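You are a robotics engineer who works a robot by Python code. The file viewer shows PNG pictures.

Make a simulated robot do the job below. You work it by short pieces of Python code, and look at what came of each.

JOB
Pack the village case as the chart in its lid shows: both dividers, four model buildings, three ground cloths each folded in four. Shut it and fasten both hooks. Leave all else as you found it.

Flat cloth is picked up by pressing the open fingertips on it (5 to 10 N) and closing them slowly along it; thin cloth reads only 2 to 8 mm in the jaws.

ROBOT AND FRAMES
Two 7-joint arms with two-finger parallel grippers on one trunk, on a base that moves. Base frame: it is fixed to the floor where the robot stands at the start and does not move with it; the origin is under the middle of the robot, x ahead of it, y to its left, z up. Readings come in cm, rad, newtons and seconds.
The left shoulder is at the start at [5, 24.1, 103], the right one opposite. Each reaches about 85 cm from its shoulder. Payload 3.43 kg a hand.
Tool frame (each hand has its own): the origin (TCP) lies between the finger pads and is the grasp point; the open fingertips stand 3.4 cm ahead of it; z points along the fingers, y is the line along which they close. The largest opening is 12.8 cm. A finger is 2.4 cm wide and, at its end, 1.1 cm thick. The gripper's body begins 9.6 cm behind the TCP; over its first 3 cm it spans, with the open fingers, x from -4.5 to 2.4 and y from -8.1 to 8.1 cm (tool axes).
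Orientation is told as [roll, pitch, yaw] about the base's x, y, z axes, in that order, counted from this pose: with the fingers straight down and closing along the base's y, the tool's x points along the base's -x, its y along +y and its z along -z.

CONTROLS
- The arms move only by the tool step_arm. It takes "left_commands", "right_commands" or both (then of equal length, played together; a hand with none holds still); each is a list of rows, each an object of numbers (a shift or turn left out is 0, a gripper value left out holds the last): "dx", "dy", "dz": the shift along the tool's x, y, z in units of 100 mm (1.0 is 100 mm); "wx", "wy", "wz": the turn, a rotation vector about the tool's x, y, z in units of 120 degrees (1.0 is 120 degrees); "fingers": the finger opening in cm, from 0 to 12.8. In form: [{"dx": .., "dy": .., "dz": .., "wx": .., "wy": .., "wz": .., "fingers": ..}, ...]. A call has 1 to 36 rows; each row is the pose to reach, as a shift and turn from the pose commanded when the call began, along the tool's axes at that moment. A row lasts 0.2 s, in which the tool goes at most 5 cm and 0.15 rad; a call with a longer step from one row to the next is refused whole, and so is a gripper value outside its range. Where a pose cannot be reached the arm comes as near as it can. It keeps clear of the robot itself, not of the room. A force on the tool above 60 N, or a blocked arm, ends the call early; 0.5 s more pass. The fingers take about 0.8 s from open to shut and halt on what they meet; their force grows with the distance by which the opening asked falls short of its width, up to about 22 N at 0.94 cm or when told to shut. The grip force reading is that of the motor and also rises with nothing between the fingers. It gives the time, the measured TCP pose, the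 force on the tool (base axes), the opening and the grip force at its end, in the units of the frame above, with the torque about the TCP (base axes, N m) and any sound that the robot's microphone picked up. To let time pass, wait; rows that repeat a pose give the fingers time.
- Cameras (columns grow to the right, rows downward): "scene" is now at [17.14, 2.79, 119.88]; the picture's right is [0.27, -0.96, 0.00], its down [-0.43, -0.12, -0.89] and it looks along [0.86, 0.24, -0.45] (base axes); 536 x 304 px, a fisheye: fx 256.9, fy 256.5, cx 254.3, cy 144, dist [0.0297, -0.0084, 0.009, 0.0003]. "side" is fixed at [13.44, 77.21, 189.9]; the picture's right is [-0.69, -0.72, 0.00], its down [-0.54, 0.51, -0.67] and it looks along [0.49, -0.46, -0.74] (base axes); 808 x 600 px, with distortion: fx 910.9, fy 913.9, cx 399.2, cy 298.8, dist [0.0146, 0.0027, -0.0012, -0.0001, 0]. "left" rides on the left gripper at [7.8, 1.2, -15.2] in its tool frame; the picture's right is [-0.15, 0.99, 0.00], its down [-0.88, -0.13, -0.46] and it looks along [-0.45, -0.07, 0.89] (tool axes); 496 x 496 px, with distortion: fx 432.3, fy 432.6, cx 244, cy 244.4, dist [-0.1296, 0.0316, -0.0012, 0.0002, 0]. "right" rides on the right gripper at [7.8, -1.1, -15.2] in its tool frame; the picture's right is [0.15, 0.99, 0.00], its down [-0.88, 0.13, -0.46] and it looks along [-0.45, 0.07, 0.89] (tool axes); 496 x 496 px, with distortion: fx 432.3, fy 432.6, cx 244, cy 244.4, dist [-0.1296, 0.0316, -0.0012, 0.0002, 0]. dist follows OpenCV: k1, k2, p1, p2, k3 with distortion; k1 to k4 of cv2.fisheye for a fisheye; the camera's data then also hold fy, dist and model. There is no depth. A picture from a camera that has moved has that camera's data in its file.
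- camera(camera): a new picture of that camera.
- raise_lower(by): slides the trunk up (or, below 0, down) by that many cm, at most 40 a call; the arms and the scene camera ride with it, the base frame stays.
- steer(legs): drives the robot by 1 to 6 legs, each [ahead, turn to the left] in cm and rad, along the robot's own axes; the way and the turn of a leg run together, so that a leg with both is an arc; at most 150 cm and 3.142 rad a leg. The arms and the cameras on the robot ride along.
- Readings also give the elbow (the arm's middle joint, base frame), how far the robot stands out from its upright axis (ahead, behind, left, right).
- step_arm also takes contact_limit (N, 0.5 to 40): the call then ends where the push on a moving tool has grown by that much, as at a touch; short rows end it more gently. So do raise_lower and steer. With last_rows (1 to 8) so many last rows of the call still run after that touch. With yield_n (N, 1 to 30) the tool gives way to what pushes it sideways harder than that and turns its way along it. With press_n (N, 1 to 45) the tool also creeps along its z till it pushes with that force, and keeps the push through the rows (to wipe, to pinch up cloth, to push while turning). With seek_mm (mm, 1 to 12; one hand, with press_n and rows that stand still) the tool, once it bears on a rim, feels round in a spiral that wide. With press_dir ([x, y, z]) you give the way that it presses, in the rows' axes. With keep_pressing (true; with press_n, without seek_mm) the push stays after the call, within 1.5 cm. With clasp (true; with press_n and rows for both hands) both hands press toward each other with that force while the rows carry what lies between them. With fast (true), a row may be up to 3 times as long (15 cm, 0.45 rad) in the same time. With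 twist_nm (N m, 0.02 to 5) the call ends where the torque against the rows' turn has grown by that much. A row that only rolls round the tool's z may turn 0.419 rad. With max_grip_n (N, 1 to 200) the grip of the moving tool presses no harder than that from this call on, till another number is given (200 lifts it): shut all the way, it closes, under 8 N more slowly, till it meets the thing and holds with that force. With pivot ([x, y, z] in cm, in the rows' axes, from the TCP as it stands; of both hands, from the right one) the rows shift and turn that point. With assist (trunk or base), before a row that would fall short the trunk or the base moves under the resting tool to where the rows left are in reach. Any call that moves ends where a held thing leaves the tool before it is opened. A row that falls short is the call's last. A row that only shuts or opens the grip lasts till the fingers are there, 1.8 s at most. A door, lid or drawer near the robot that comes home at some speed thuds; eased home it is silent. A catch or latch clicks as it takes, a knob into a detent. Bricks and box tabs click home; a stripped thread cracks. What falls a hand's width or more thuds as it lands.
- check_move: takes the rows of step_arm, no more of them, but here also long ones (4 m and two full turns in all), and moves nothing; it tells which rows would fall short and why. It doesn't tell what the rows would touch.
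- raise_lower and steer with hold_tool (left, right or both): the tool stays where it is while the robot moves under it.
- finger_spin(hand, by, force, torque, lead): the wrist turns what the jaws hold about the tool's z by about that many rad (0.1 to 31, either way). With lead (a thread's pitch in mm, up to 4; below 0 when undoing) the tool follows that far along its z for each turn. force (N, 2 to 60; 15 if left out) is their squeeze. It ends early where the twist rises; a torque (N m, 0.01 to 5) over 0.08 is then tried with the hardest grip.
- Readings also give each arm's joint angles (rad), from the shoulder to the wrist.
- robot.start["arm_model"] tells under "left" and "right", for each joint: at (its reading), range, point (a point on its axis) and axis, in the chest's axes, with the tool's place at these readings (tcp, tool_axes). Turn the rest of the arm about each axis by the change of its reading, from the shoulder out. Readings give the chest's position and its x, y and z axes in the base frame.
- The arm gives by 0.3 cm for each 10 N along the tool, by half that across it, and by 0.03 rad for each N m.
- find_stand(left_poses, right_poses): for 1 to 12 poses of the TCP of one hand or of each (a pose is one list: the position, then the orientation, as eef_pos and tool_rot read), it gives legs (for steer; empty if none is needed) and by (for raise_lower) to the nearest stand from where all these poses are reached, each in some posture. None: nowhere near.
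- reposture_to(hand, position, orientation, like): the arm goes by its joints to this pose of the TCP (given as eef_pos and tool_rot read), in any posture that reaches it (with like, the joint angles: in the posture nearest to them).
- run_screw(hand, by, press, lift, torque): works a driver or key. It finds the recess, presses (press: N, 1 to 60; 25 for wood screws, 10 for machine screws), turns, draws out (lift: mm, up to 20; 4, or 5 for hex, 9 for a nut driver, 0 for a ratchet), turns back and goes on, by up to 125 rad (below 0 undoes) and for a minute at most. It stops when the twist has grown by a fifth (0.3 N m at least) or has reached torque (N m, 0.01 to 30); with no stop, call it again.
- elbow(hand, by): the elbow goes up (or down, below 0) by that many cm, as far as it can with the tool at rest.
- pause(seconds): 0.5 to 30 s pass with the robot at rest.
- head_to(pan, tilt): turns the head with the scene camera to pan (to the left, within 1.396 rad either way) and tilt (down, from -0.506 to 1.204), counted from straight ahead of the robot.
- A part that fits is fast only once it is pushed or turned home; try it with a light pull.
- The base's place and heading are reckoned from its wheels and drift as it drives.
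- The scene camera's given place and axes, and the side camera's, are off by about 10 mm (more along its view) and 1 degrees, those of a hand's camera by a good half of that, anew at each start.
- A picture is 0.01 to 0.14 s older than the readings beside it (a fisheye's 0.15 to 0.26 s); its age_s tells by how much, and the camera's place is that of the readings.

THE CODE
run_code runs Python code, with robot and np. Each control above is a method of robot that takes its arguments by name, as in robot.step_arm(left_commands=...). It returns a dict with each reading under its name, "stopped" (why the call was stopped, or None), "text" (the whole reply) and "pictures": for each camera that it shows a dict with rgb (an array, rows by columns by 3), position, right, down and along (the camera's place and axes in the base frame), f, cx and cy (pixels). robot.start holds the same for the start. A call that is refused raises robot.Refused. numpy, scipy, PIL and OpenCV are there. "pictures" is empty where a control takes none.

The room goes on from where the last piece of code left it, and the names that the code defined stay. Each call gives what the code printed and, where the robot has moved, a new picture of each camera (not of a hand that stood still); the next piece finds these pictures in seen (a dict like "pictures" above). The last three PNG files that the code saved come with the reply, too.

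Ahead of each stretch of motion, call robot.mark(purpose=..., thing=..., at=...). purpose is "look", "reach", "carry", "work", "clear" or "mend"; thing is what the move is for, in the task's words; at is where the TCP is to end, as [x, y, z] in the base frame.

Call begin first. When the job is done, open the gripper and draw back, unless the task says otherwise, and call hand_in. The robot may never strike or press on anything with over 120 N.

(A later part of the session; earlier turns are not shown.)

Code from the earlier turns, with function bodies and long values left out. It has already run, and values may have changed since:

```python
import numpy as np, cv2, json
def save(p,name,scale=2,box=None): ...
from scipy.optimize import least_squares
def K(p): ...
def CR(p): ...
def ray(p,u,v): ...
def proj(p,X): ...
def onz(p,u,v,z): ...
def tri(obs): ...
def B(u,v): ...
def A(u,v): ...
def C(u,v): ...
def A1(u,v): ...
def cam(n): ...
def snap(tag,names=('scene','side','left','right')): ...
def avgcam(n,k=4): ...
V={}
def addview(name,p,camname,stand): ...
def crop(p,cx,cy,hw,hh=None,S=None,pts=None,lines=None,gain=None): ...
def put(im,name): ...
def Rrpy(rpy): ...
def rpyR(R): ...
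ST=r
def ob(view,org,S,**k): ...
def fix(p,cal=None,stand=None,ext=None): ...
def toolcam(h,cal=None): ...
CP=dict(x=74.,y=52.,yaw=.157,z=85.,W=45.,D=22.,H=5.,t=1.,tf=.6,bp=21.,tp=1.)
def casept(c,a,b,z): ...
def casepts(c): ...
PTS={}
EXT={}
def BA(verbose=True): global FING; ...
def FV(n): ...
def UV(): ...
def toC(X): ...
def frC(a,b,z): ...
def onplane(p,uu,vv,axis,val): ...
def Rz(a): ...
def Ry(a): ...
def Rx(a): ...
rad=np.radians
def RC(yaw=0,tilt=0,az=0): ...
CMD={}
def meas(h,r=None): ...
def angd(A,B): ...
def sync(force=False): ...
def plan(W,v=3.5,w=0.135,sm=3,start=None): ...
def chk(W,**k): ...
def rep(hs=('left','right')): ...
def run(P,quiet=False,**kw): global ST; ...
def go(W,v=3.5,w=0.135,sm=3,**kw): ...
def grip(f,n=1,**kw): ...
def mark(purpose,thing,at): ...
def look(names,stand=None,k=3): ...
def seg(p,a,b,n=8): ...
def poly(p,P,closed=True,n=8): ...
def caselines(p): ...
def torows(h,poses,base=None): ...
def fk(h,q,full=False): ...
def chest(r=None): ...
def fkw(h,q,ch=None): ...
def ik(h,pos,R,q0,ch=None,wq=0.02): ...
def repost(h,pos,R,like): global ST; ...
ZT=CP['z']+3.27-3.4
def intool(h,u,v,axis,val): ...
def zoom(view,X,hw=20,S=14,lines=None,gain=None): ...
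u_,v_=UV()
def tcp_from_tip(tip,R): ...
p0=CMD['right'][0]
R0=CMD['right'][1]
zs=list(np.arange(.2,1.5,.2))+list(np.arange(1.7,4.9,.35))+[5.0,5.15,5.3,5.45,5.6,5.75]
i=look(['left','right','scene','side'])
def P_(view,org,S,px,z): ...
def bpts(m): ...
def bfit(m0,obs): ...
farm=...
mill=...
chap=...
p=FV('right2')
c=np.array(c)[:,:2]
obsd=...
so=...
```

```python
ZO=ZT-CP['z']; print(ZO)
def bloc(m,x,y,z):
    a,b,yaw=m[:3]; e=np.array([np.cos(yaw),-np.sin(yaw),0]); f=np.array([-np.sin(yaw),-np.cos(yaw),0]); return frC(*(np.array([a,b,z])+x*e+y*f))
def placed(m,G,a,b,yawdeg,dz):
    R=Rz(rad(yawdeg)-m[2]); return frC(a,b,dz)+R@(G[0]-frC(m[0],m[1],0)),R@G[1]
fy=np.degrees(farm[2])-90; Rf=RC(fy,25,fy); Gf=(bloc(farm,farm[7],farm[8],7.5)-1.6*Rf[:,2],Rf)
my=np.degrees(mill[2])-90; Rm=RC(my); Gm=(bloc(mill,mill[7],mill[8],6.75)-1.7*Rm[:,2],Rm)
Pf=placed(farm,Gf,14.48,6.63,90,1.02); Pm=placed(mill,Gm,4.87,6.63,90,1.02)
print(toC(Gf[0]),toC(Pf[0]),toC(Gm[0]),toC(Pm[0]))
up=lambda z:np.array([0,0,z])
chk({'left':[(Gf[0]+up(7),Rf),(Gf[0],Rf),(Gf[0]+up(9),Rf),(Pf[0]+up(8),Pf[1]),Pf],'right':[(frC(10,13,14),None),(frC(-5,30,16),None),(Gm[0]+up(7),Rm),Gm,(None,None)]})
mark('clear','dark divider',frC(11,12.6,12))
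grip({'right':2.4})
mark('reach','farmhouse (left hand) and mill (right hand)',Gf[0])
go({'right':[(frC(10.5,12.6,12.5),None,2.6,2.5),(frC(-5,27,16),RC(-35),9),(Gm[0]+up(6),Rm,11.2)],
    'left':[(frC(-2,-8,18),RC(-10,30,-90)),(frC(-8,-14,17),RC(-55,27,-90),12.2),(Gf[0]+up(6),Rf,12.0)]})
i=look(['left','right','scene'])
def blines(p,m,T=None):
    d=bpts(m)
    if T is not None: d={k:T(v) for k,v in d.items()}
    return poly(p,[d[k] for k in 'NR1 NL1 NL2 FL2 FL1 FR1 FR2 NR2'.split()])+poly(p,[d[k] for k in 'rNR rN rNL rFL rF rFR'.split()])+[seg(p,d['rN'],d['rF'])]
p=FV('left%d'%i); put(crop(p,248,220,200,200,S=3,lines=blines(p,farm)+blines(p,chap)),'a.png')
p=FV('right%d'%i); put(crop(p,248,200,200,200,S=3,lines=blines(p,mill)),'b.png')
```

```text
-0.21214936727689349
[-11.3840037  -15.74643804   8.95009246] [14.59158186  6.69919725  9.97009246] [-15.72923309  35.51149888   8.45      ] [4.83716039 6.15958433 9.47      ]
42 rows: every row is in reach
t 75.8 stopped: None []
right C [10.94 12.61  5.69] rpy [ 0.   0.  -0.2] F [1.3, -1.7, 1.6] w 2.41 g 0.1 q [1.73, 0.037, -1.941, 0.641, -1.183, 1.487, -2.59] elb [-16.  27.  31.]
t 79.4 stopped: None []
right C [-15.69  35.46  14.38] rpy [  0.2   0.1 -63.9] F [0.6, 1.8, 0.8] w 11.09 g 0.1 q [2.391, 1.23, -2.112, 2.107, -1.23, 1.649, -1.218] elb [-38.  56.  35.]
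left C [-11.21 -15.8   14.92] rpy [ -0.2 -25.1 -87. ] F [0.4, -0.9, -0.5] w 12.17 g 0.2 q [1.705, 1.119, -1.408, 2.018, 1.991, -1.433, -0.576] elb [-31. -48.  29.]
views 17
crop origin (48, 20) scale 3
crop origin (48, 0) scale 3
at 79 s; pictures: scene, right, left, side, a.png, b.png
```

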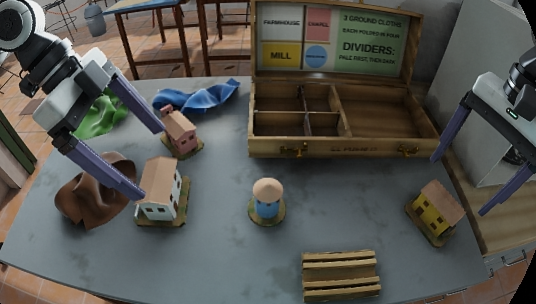

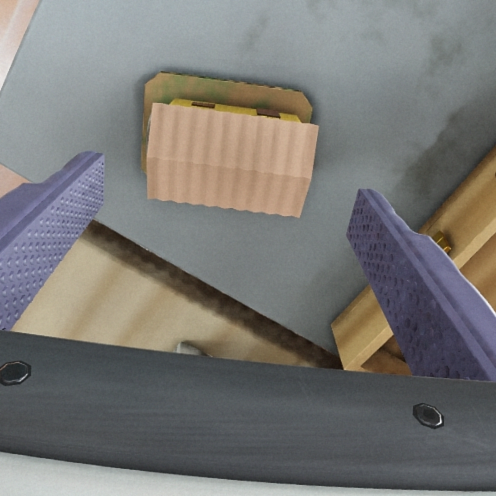

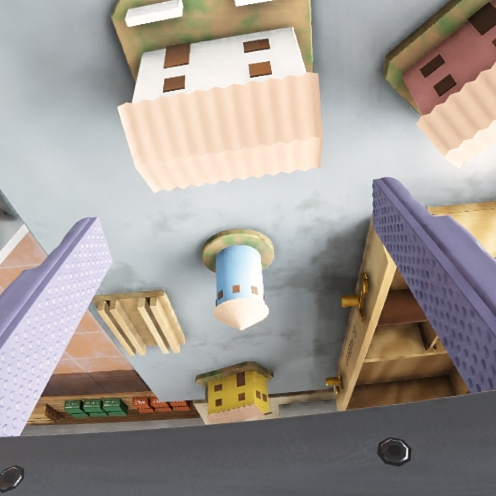

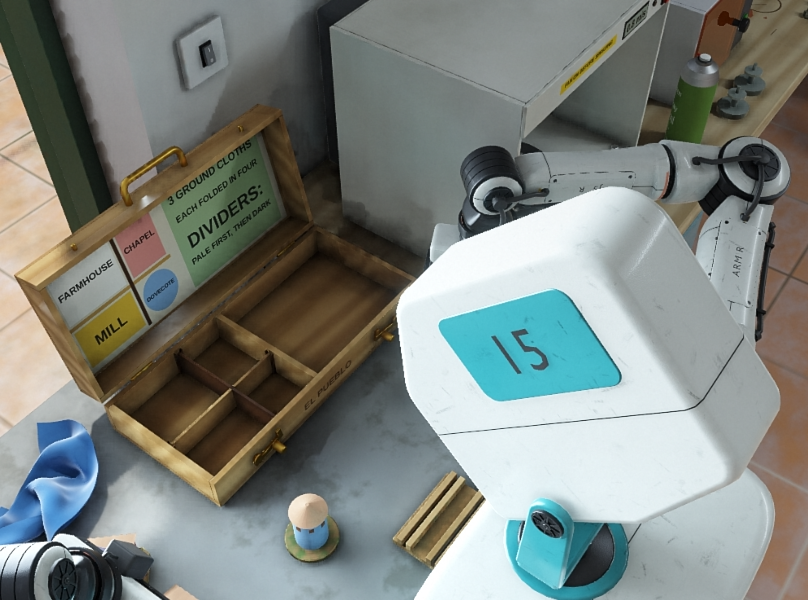

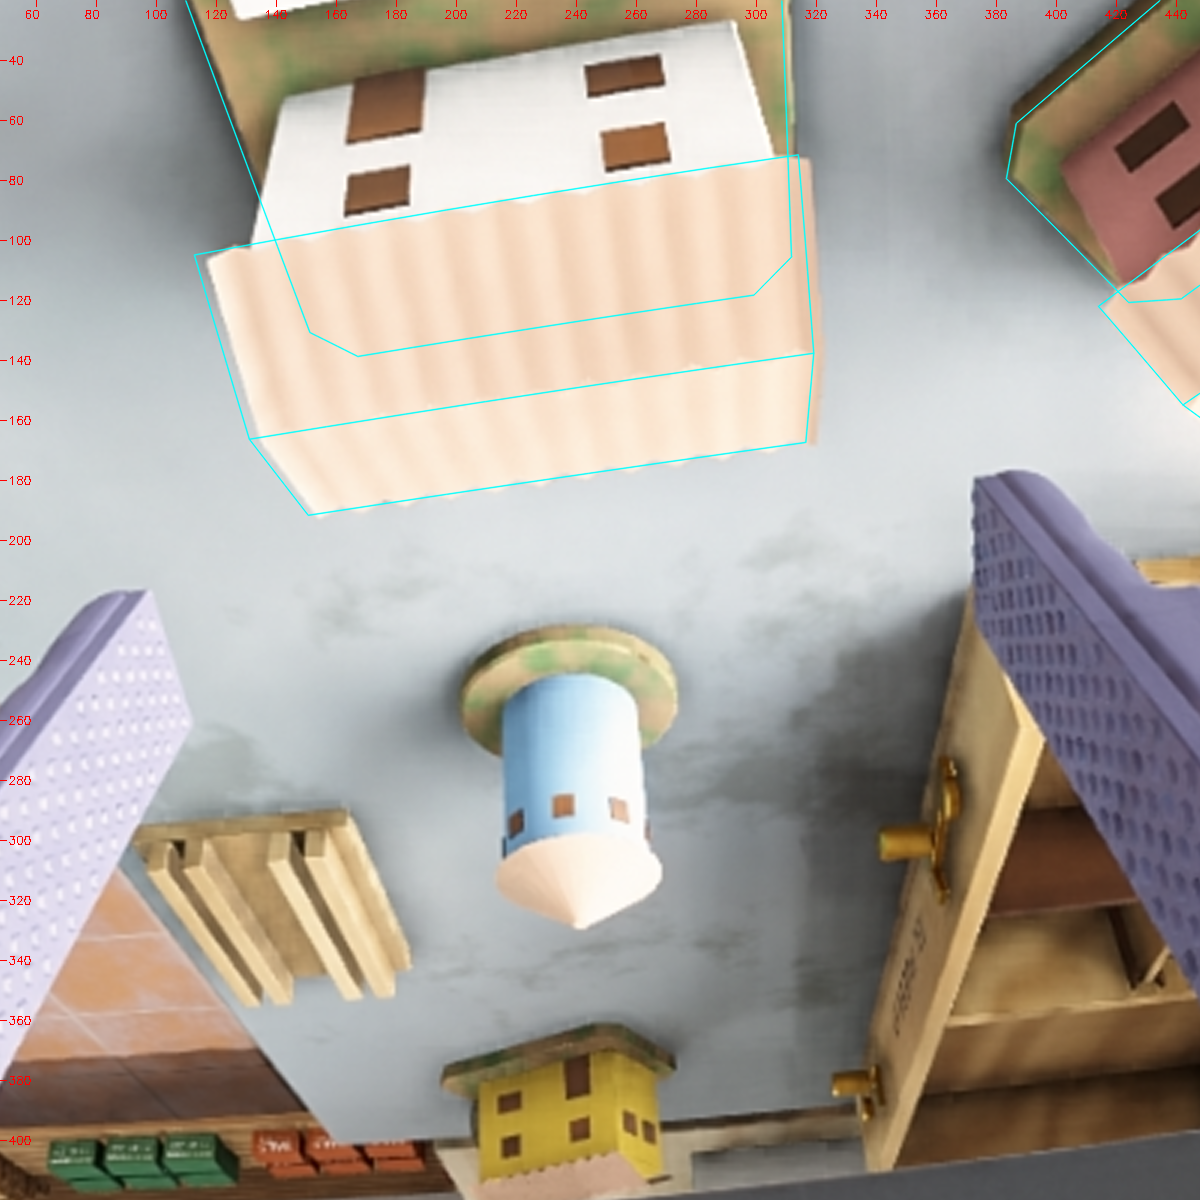

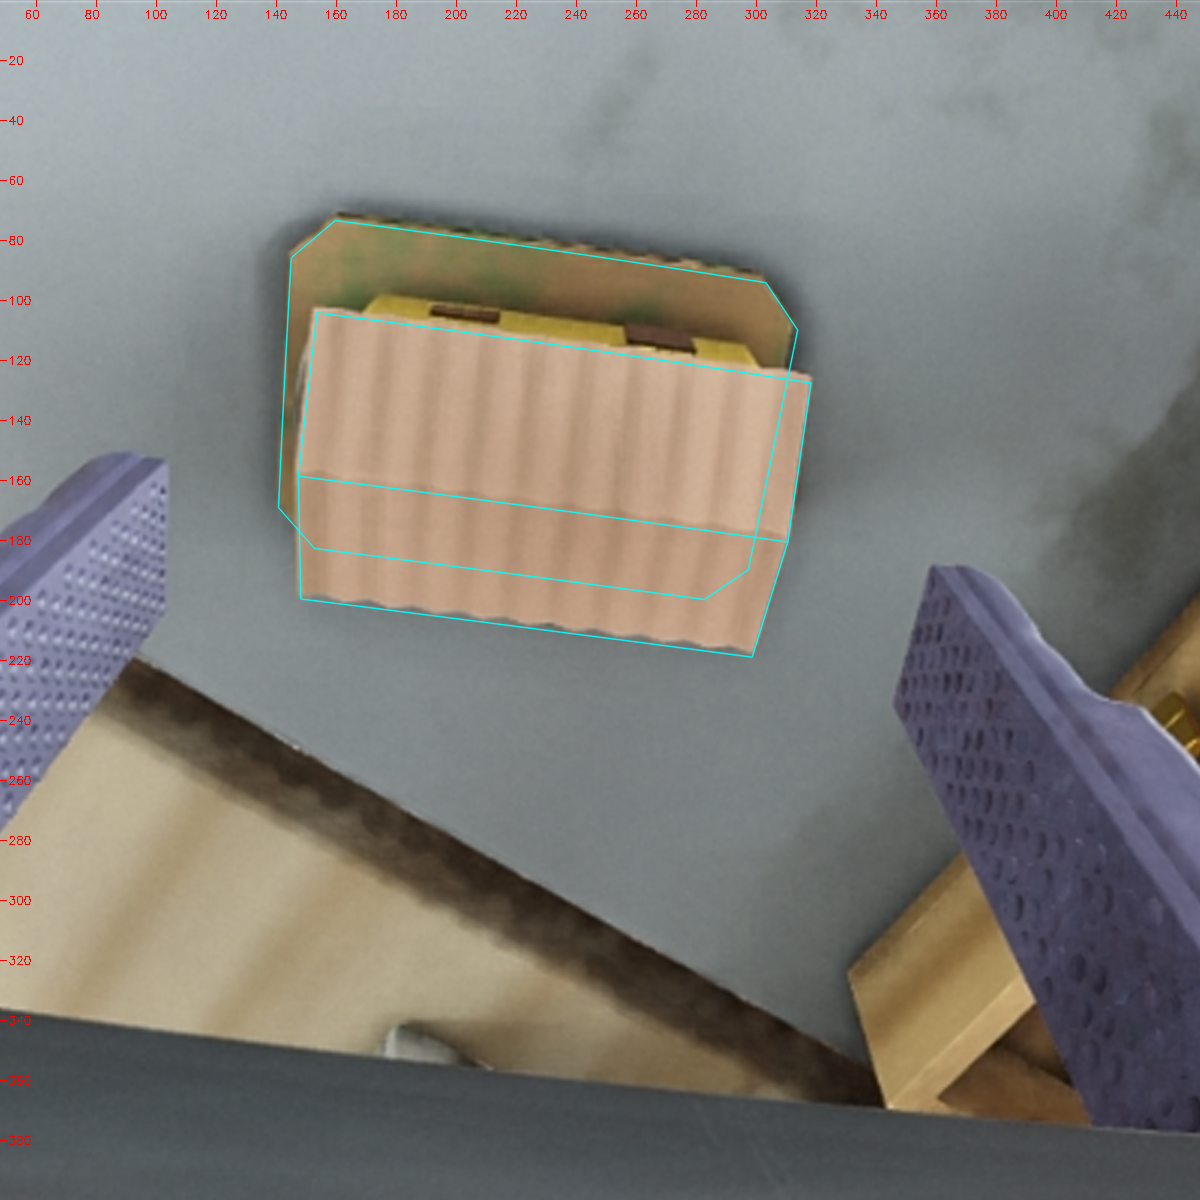

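```python
mark('reach','farmhouse (left hand) and mill (right hand)',Gf[0])
go({'left':[(Gf[0],Rf)],'right':[(Gm[0],Rm)]},v=2.2)
grip({'left':0,'right':0})
GF=meas('left'); GM=meas('right'); pl0=avgcam('left'); pr0=avgcam('right')
if ST['left_width']>8.5:
    mark('carry','farmhouse',Pf[0])
    go({'left':[(Gf[0]+up(4),Rf,None,1.8),(Gf[0]+up(9.5)+u_*1.5+v_*1.5,RC(fy+8,25,fy+8),None,2.5),(frC(3,-2,19),RC(-35,25,-35)),(Pf[0]+up(7.5)-u_*1.5,Pf[1]),(Pf[0]+up(5.4),Pf[1],None,1.5)]},v=3,w=.11)
    i=look(['left','scene','side']); EXT['side%d'%i]=EXT['side1']
    def carried(G,h):
        P,R=meas(h); return lambda X: P+R@G[1].T@(X-G[0])
    def cells(p,z=4.85): return caselines(p)+[seg(p,frC(.9,12.37,z),frC(19.7,12.37,z)),seg(p,frC(.9,12.77,z),frC(19.7,12.77,z)),seg(p,frC(8.85,.9,z),frC(8.85,20.26,z)),seg(p,frC(9.25,.9,z),frC(9.25,20.26,z))]
    T=carried(GF,'left')
    p=FV('left%d'%i); put(np.hstack([crop(pl0,248,220,200,220,S=2),crop(p,248,220,200,220,S=2,lines=blines(p,farm,T)+cells(p))]),'a.png')
    p=FV('side%d'%i); put(crop(p,180,370,90,90,S=7,lines=blines(p,farm,T)+cells(p)),'b.png')
    p=FV('scene%d'%i); put(crop(p,290,90,60,50,S=10,lines=blines(p,farm,T)+cells(p)),'c.png')
    print({k:toC(T(v)).round(2).tolist() for k,v in bpts(farm).items() if k[0]!='r'})
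```

```text
t 80.7 stopped: None []
left C [-11.24 -15.78   8.83] rpy [ -0.4 -25.1 -87. ] F [-0.1, -1.3, -0.1] w 12.17 g 0.0 q [1.593, 1.148, -1.485, 2.063, 1.883, -1.3, -0.616] elb [-31. -48.  27.]
right C [-15.73  35.46   8.4 ] rpy [ -0.    0.1 -63.8] F [0.4, -1.6, 1.2] w 11.09 g 0.1 q [2.262, 1.264, -2.166, 2.162, -1.367, 1.522, -1.204] elb [-37.  56.  33.]
t 81.9 stopped: None []
left C [-11.26 -15.78   8.85] rpy [ -0.3 -25.1 -87. ] F [-0.1, -1.5, 0.3] w 8.78 g 21.7 q [1.593, 1.148, -1.485, 2.063, 1.883, -1.3, -0.616] elb [-31. -48.  27.]
right C [-15.69  35.45   8.42] rpy [  0.    0.1 -63.7] F [0.5, -1.6, 0.7] w 7.96 g 21.6 q [2.262, 1.264, -2.164, 2.162, -1.367, 1.522, -1.204] elb [-37.  56.  33.]
t 86.6 stopped: None []
left C [14.6  6.8 15.2] rpy [ -0.3 -24.7  -0.3] F [0.5, -0.3, -4.8] w 8.78 g 21.8 q [1.808, -0.14, -1.689, 0.709, 1.515, -1.363, 0.867] elb [-16. -15.  34.]
views 18
crop origin (48, 0) scale 2
crop origin (48, 0) scale 2
crop origin (90, 280) scale 7
crop origin (230, 40) scale 10
{'NR1': [18.49, 12.29, 6.91], 'NR2': [19.36, 11.42, 6.9], 'NL1': [10.41, 12.27, 6.97], 'NL2': [9.54, 11.4, 6.97], 'FR1': [18.51, 1.44, 6.91], 'FR2': [19.38, 2.31, 6.9], 'FL1': [10.43, 1.42, 6.97], 'FL2': [9.56, 2.29, 6.97]}
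at 87 s; pictures: scene, right, left, side, a.png, b.png, c.png
```

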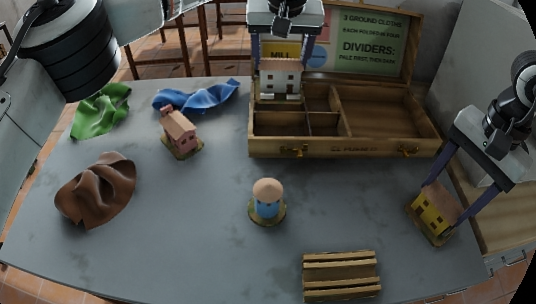

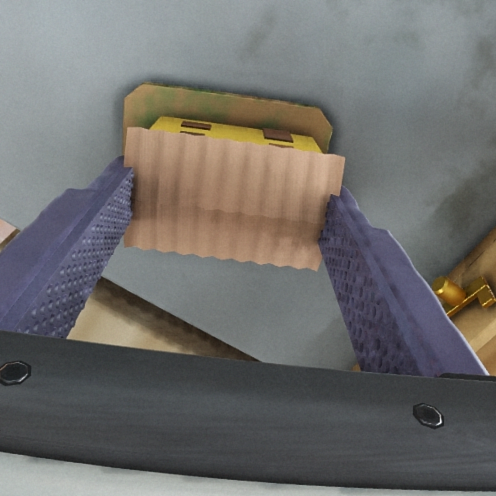

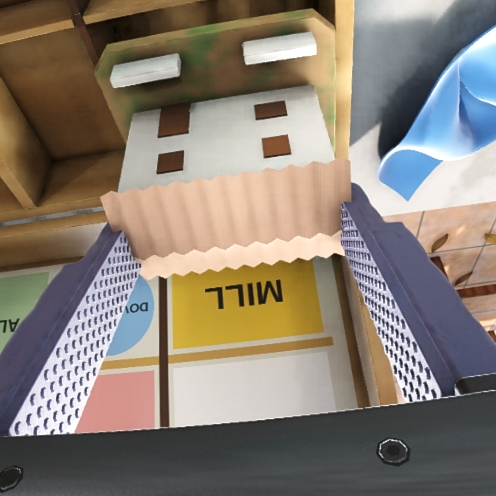

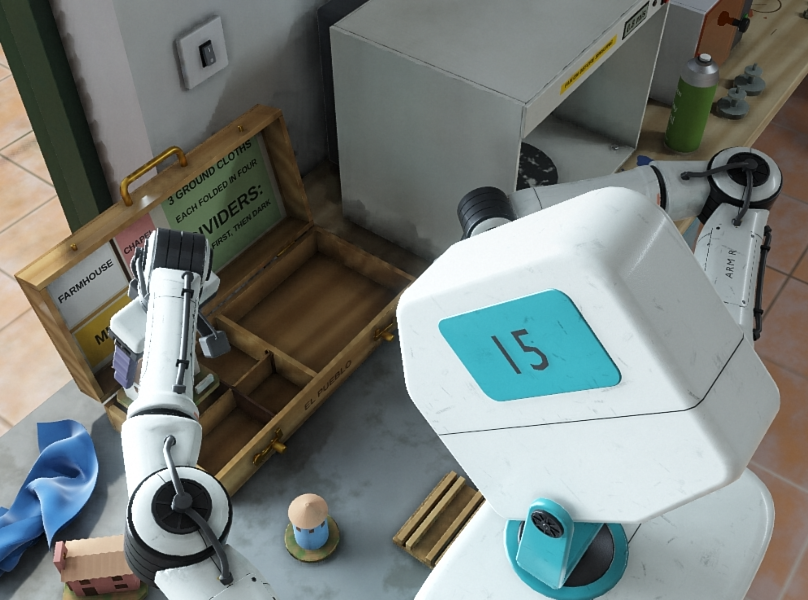

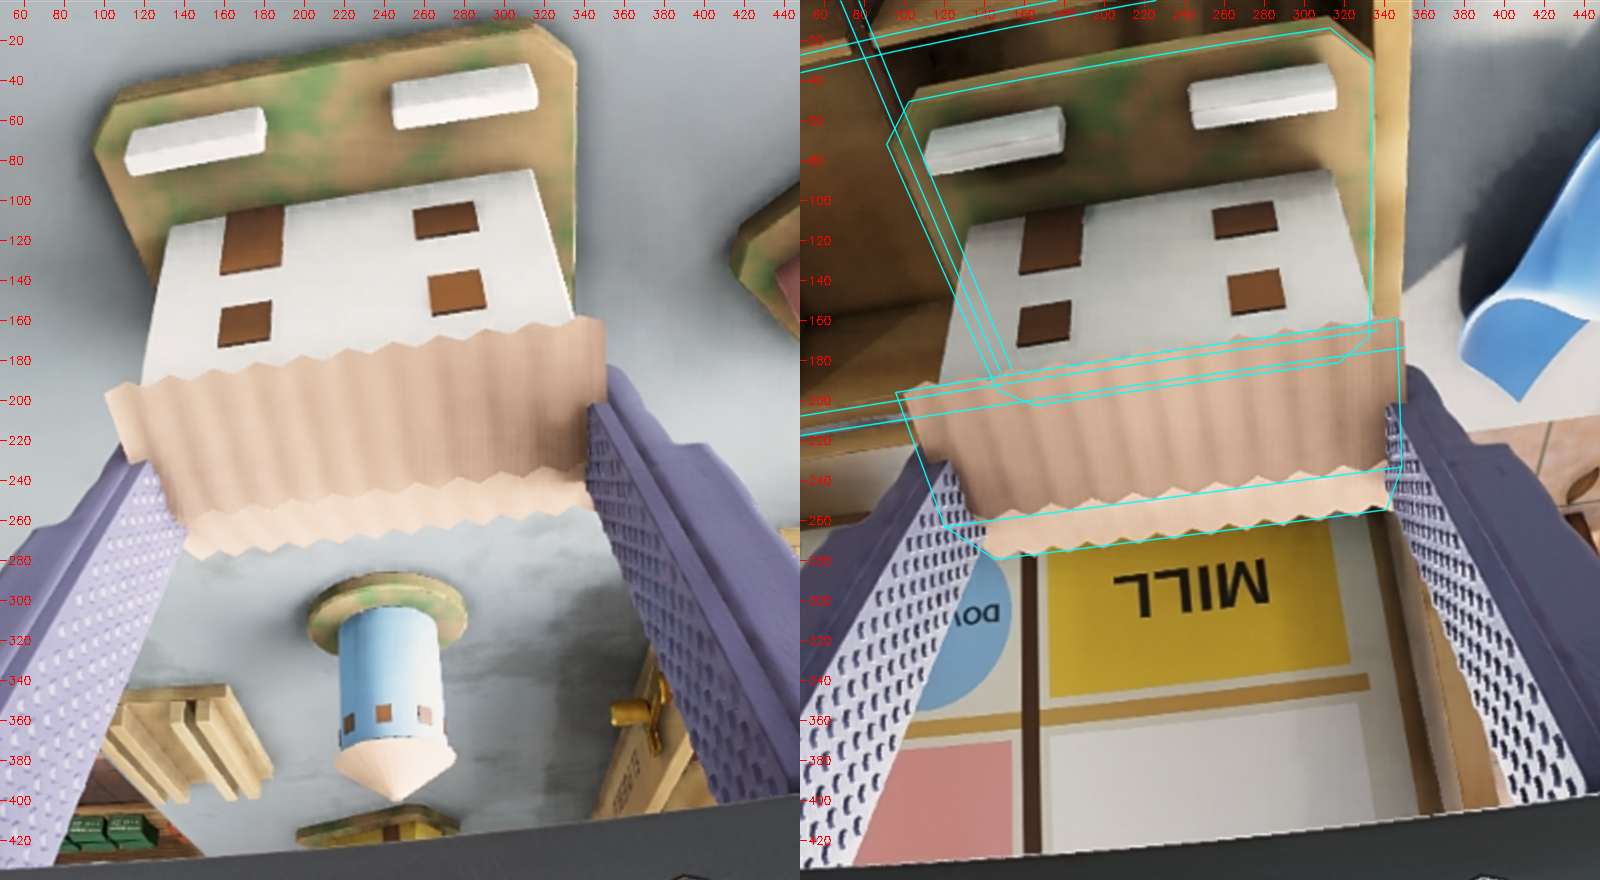

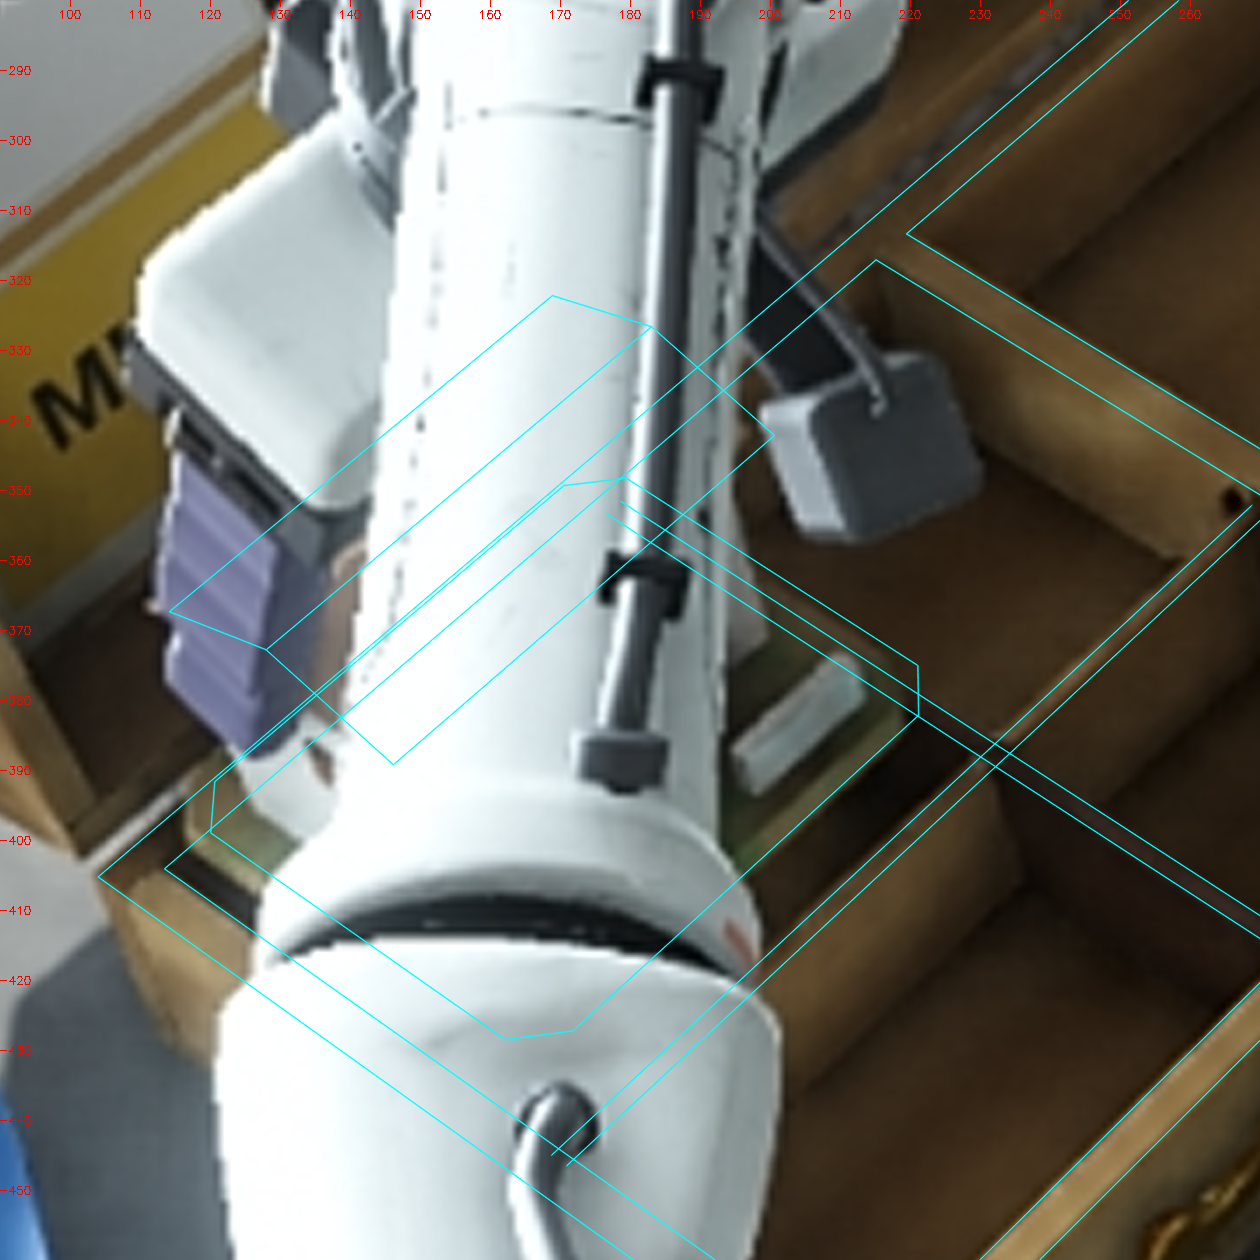

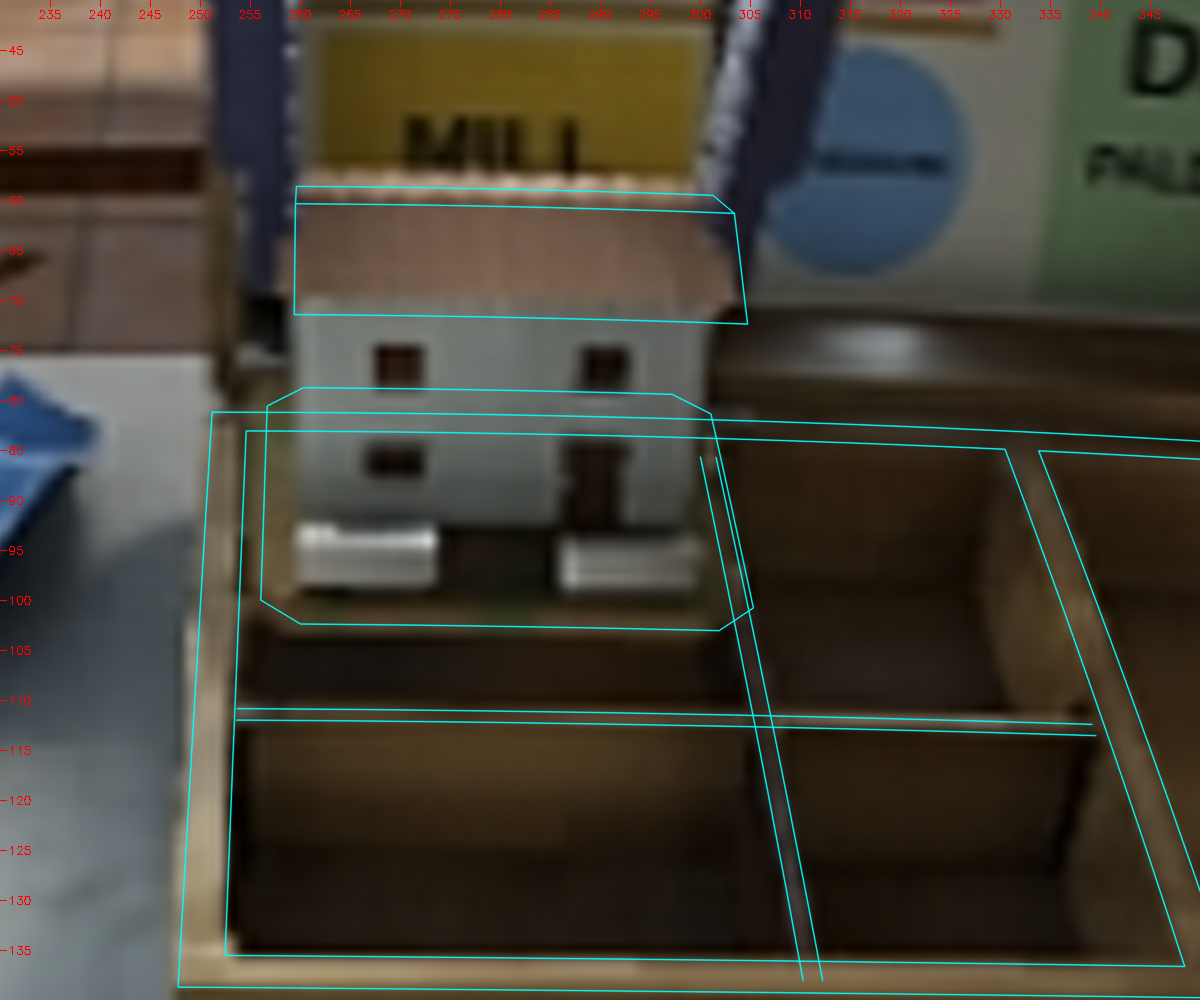

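```python
p0=CMD['left'][0]; R0=CMD['left'][1]
mark('carry','farmhouse',Pf[0])
zs=list(np.arange(.25,1.6,.25))+list(np.arange(1.9,4.9,.45))+[4.85,5.05,5.25,5.45,5.65,5.85]
run({'left':[(p0-u_*.2*min(1,z/.5)+v_*0-[0,0,z],R0,None) for z in zs]},contact_limit=6)
i=look(['left','scene'])
p=FV('left%d'%i); put(crop(p,248,220,200,220,S=3,lines=cells(p),gain=.7),'a.png')
```

```text
t 91.3 stopped: stopped in row 19 (left hand): the force on the tool changed by as much as was asked; the commanded pose now lies on the row's line, as far along as the tool got []
left C [14.41  6.82  9.71] rpy [ -0.3 -24.9  -0.4] F [-0.2, -0.3, -3.4] w 8.78 g 22.4 q [1.731, -0.106, -1.749, 0.801, 1.475, -1.274, 0.948] elb [-16. -16.  31.]
views 19
crop origin (48, 0) scale 3
at 91 s; pictures: scene, left, side, a.png
```

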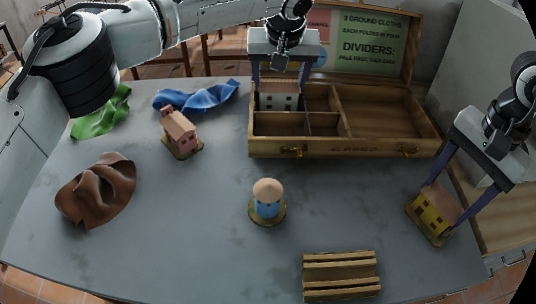

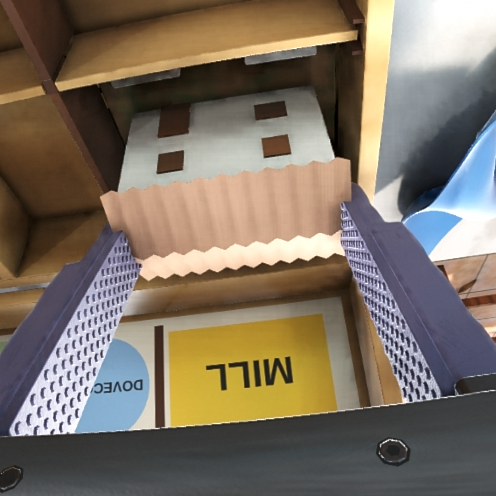

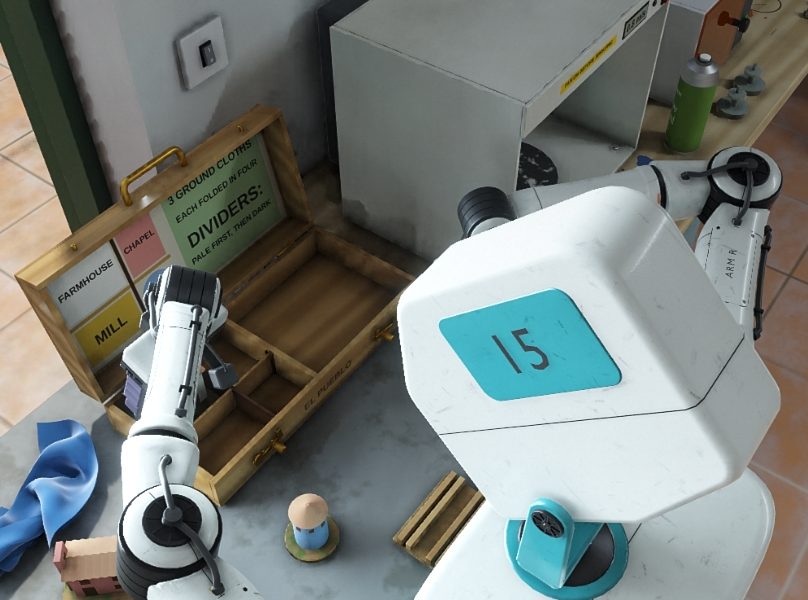

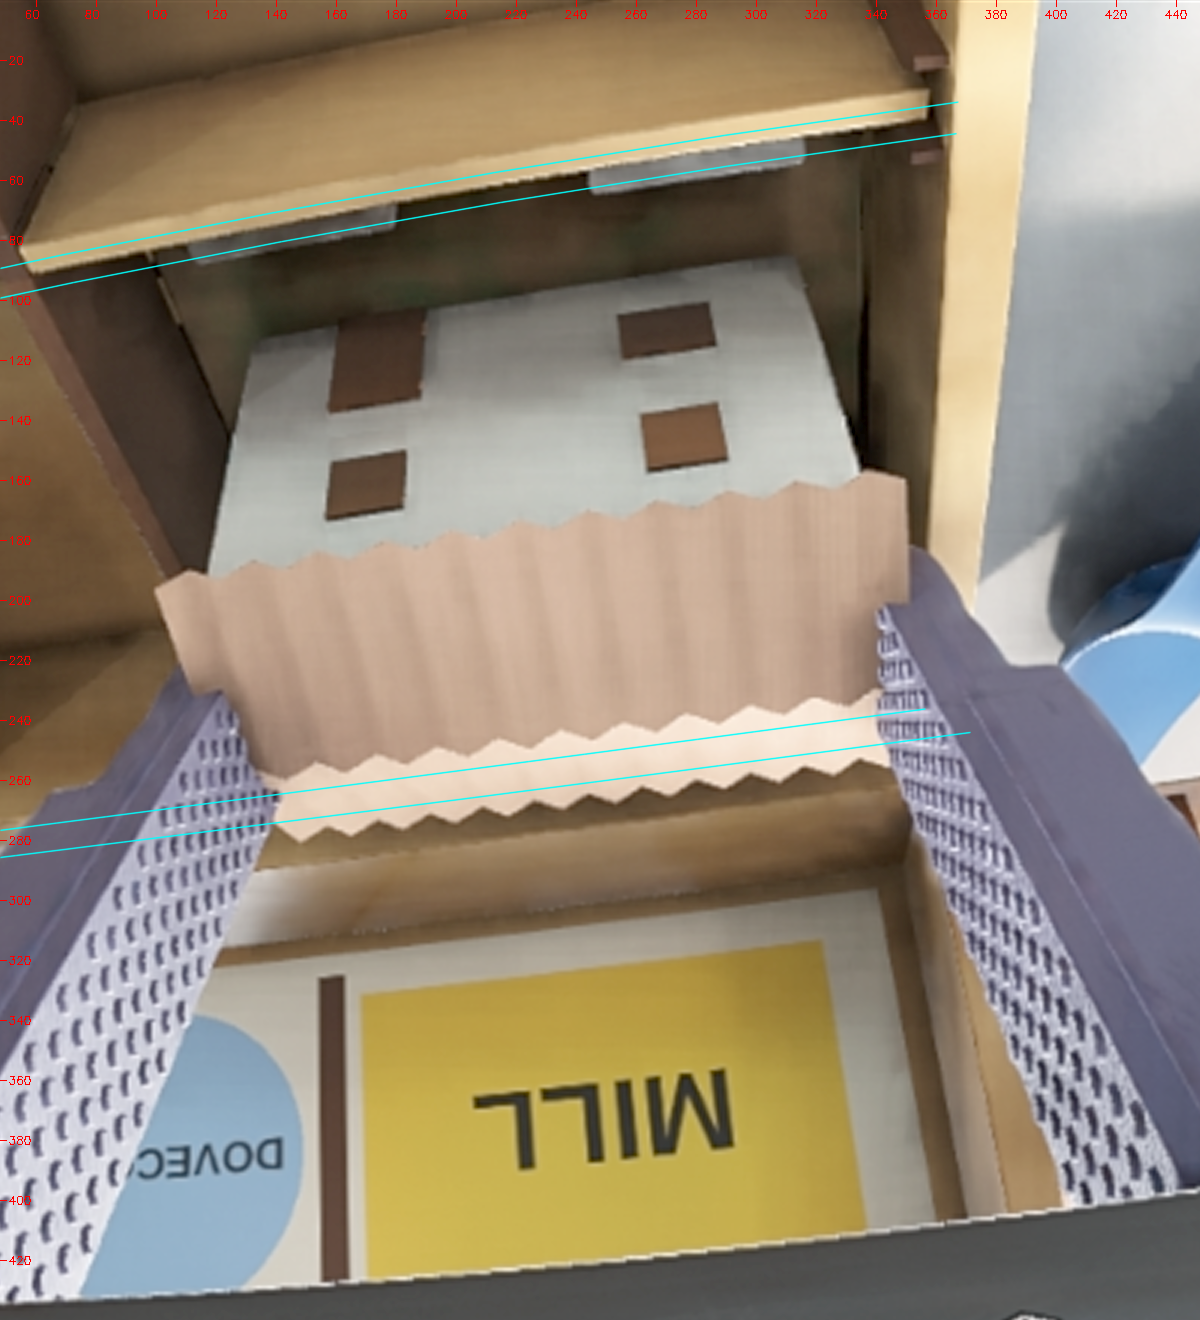

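```python
Rd=RC(-36,20,-36); Gd=(frC(-12.37,3.69,5.65)-2.3*Rd[:,2],Rd)
Pm=placed(mill,GM,4.87,6.63,90,0.88)
mark('clear','farmhouse',CMD['left'][0]+up(6))
grip({'left':10.8})
pl=CMD['left'][0]
W={'left':[(pl+up(5.5)-u_*1.5,None,10.8,2.5),(frC(0,2,18),RC(-18,22,-18),8.5),(Gd[0]+up(6.5),Rd,6.8),(None,None),(None,None),(None,None)],
   'right':[(None,None),(Gm[0]+up(4),None,None,1.8),(Gm[0]+up(8.5)+u_*3-v_*2,RC(my+10)),(frC(2,20,17),RC(-15)),(Pm[0]+up(7)+v_*1.2,Pm[1]),(Pm[0]+up(5.4),Pm[1],None,1.5)]}
r=chk(W,v=3.2,w=.12)
if 'every row' in r['text']:
    mark('carry','mill',Pm[0])
    go(W,v=3.2,w=.12)
    i=look(['left','right','scene','side']); EXT['side%d'%i]=EXT['side1']
    T=carried(GM,'right')
    p=FV('right%d'%i); put(np.hstack([crop(pr0,248,200,200,200,S=2),crop(p,248,200,200,200,S=2,lines=blines(p,mill,T)+cells(p))]),'a.png')
    def circ(p,c,r): return [proj(p,[c+r*np.array([np.cos(t),np.sin(t),0]) for t in np.linspace(0,2*np.pi,40)])]
    p=FV('left%d'%i); put(crop(p,248,220,248,220,S=3,lines=blines(p,mill,T)+cells(p)+circ(p,frC(-12.37,3.69,.65),3.4)+circ(p,frC(-12.37,3.69,6.3),2.43)),'b.png')
    p=FV('side%d'%i); put(crop(p,220,410,80,80,S=7,lines=blines(p,mill,T)+cells(p)),'c.png')
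    print({k:toC(T(v)).round(2).tolist() for k,v in bpts(mill).items() if k[0]!='r'})
```

```text
t 92.0 stopped: None []
left C [14.41  6.82  9.71] rpy [ -0.3 -24.9  -0.4] F [0.0, -0.7, -3.0] w 10.8 g 0.2 q [1.731, -0.106, -1.749, 0.803, 1.475, -1.274, 0.948] elb [-16. -16.  31.]
25 rows: every row is in reach
t 97.3 stopped: None []
left C [-13.03   3.35  14.34] rpy [  0.  -19.8 -35.7] F [0.5, -0.2, -2.0] w 6.91 g 0.0 q [1.916, 0.407, -1.567, 2.077, 1.611, -1.374, 1.087] elb [-18. -31.  37.]
right C [ 4.71  6.04 14.68] rpy [0.3 0.  0.5] F [1.6, -2.0, 0.1] w 7.96 g 21.9 q [1.916, 0.049, -1.838, 0.925, -1.145, 1.587, -2.325] elb [-17.  27.  37.]
views 20
crop origin (48, 0) scale 2
crop origin (48, 0) scale 2
crop origin (0, 0) scale 3
crop origin (140, 330) scale 7
{'NR1': [7.62, 12.0, 6.8], 'NR2': [8.5, 11.11, 6.8], 'NL1': [2.03, 12.03, 6.79], 'NL2': [1.15, 11.16, 6.79], 'FR1': [7.56, 1.02, 6.85], 'FR2': [8.44, 1.9, 6.85], 'FL1': [1.97, 1.05, 6.84], 'FL2': [1.09, 1.94, 6.83]}
at 97 s; pictures: scene, right, left, side, a.png, b.png, c.png
```

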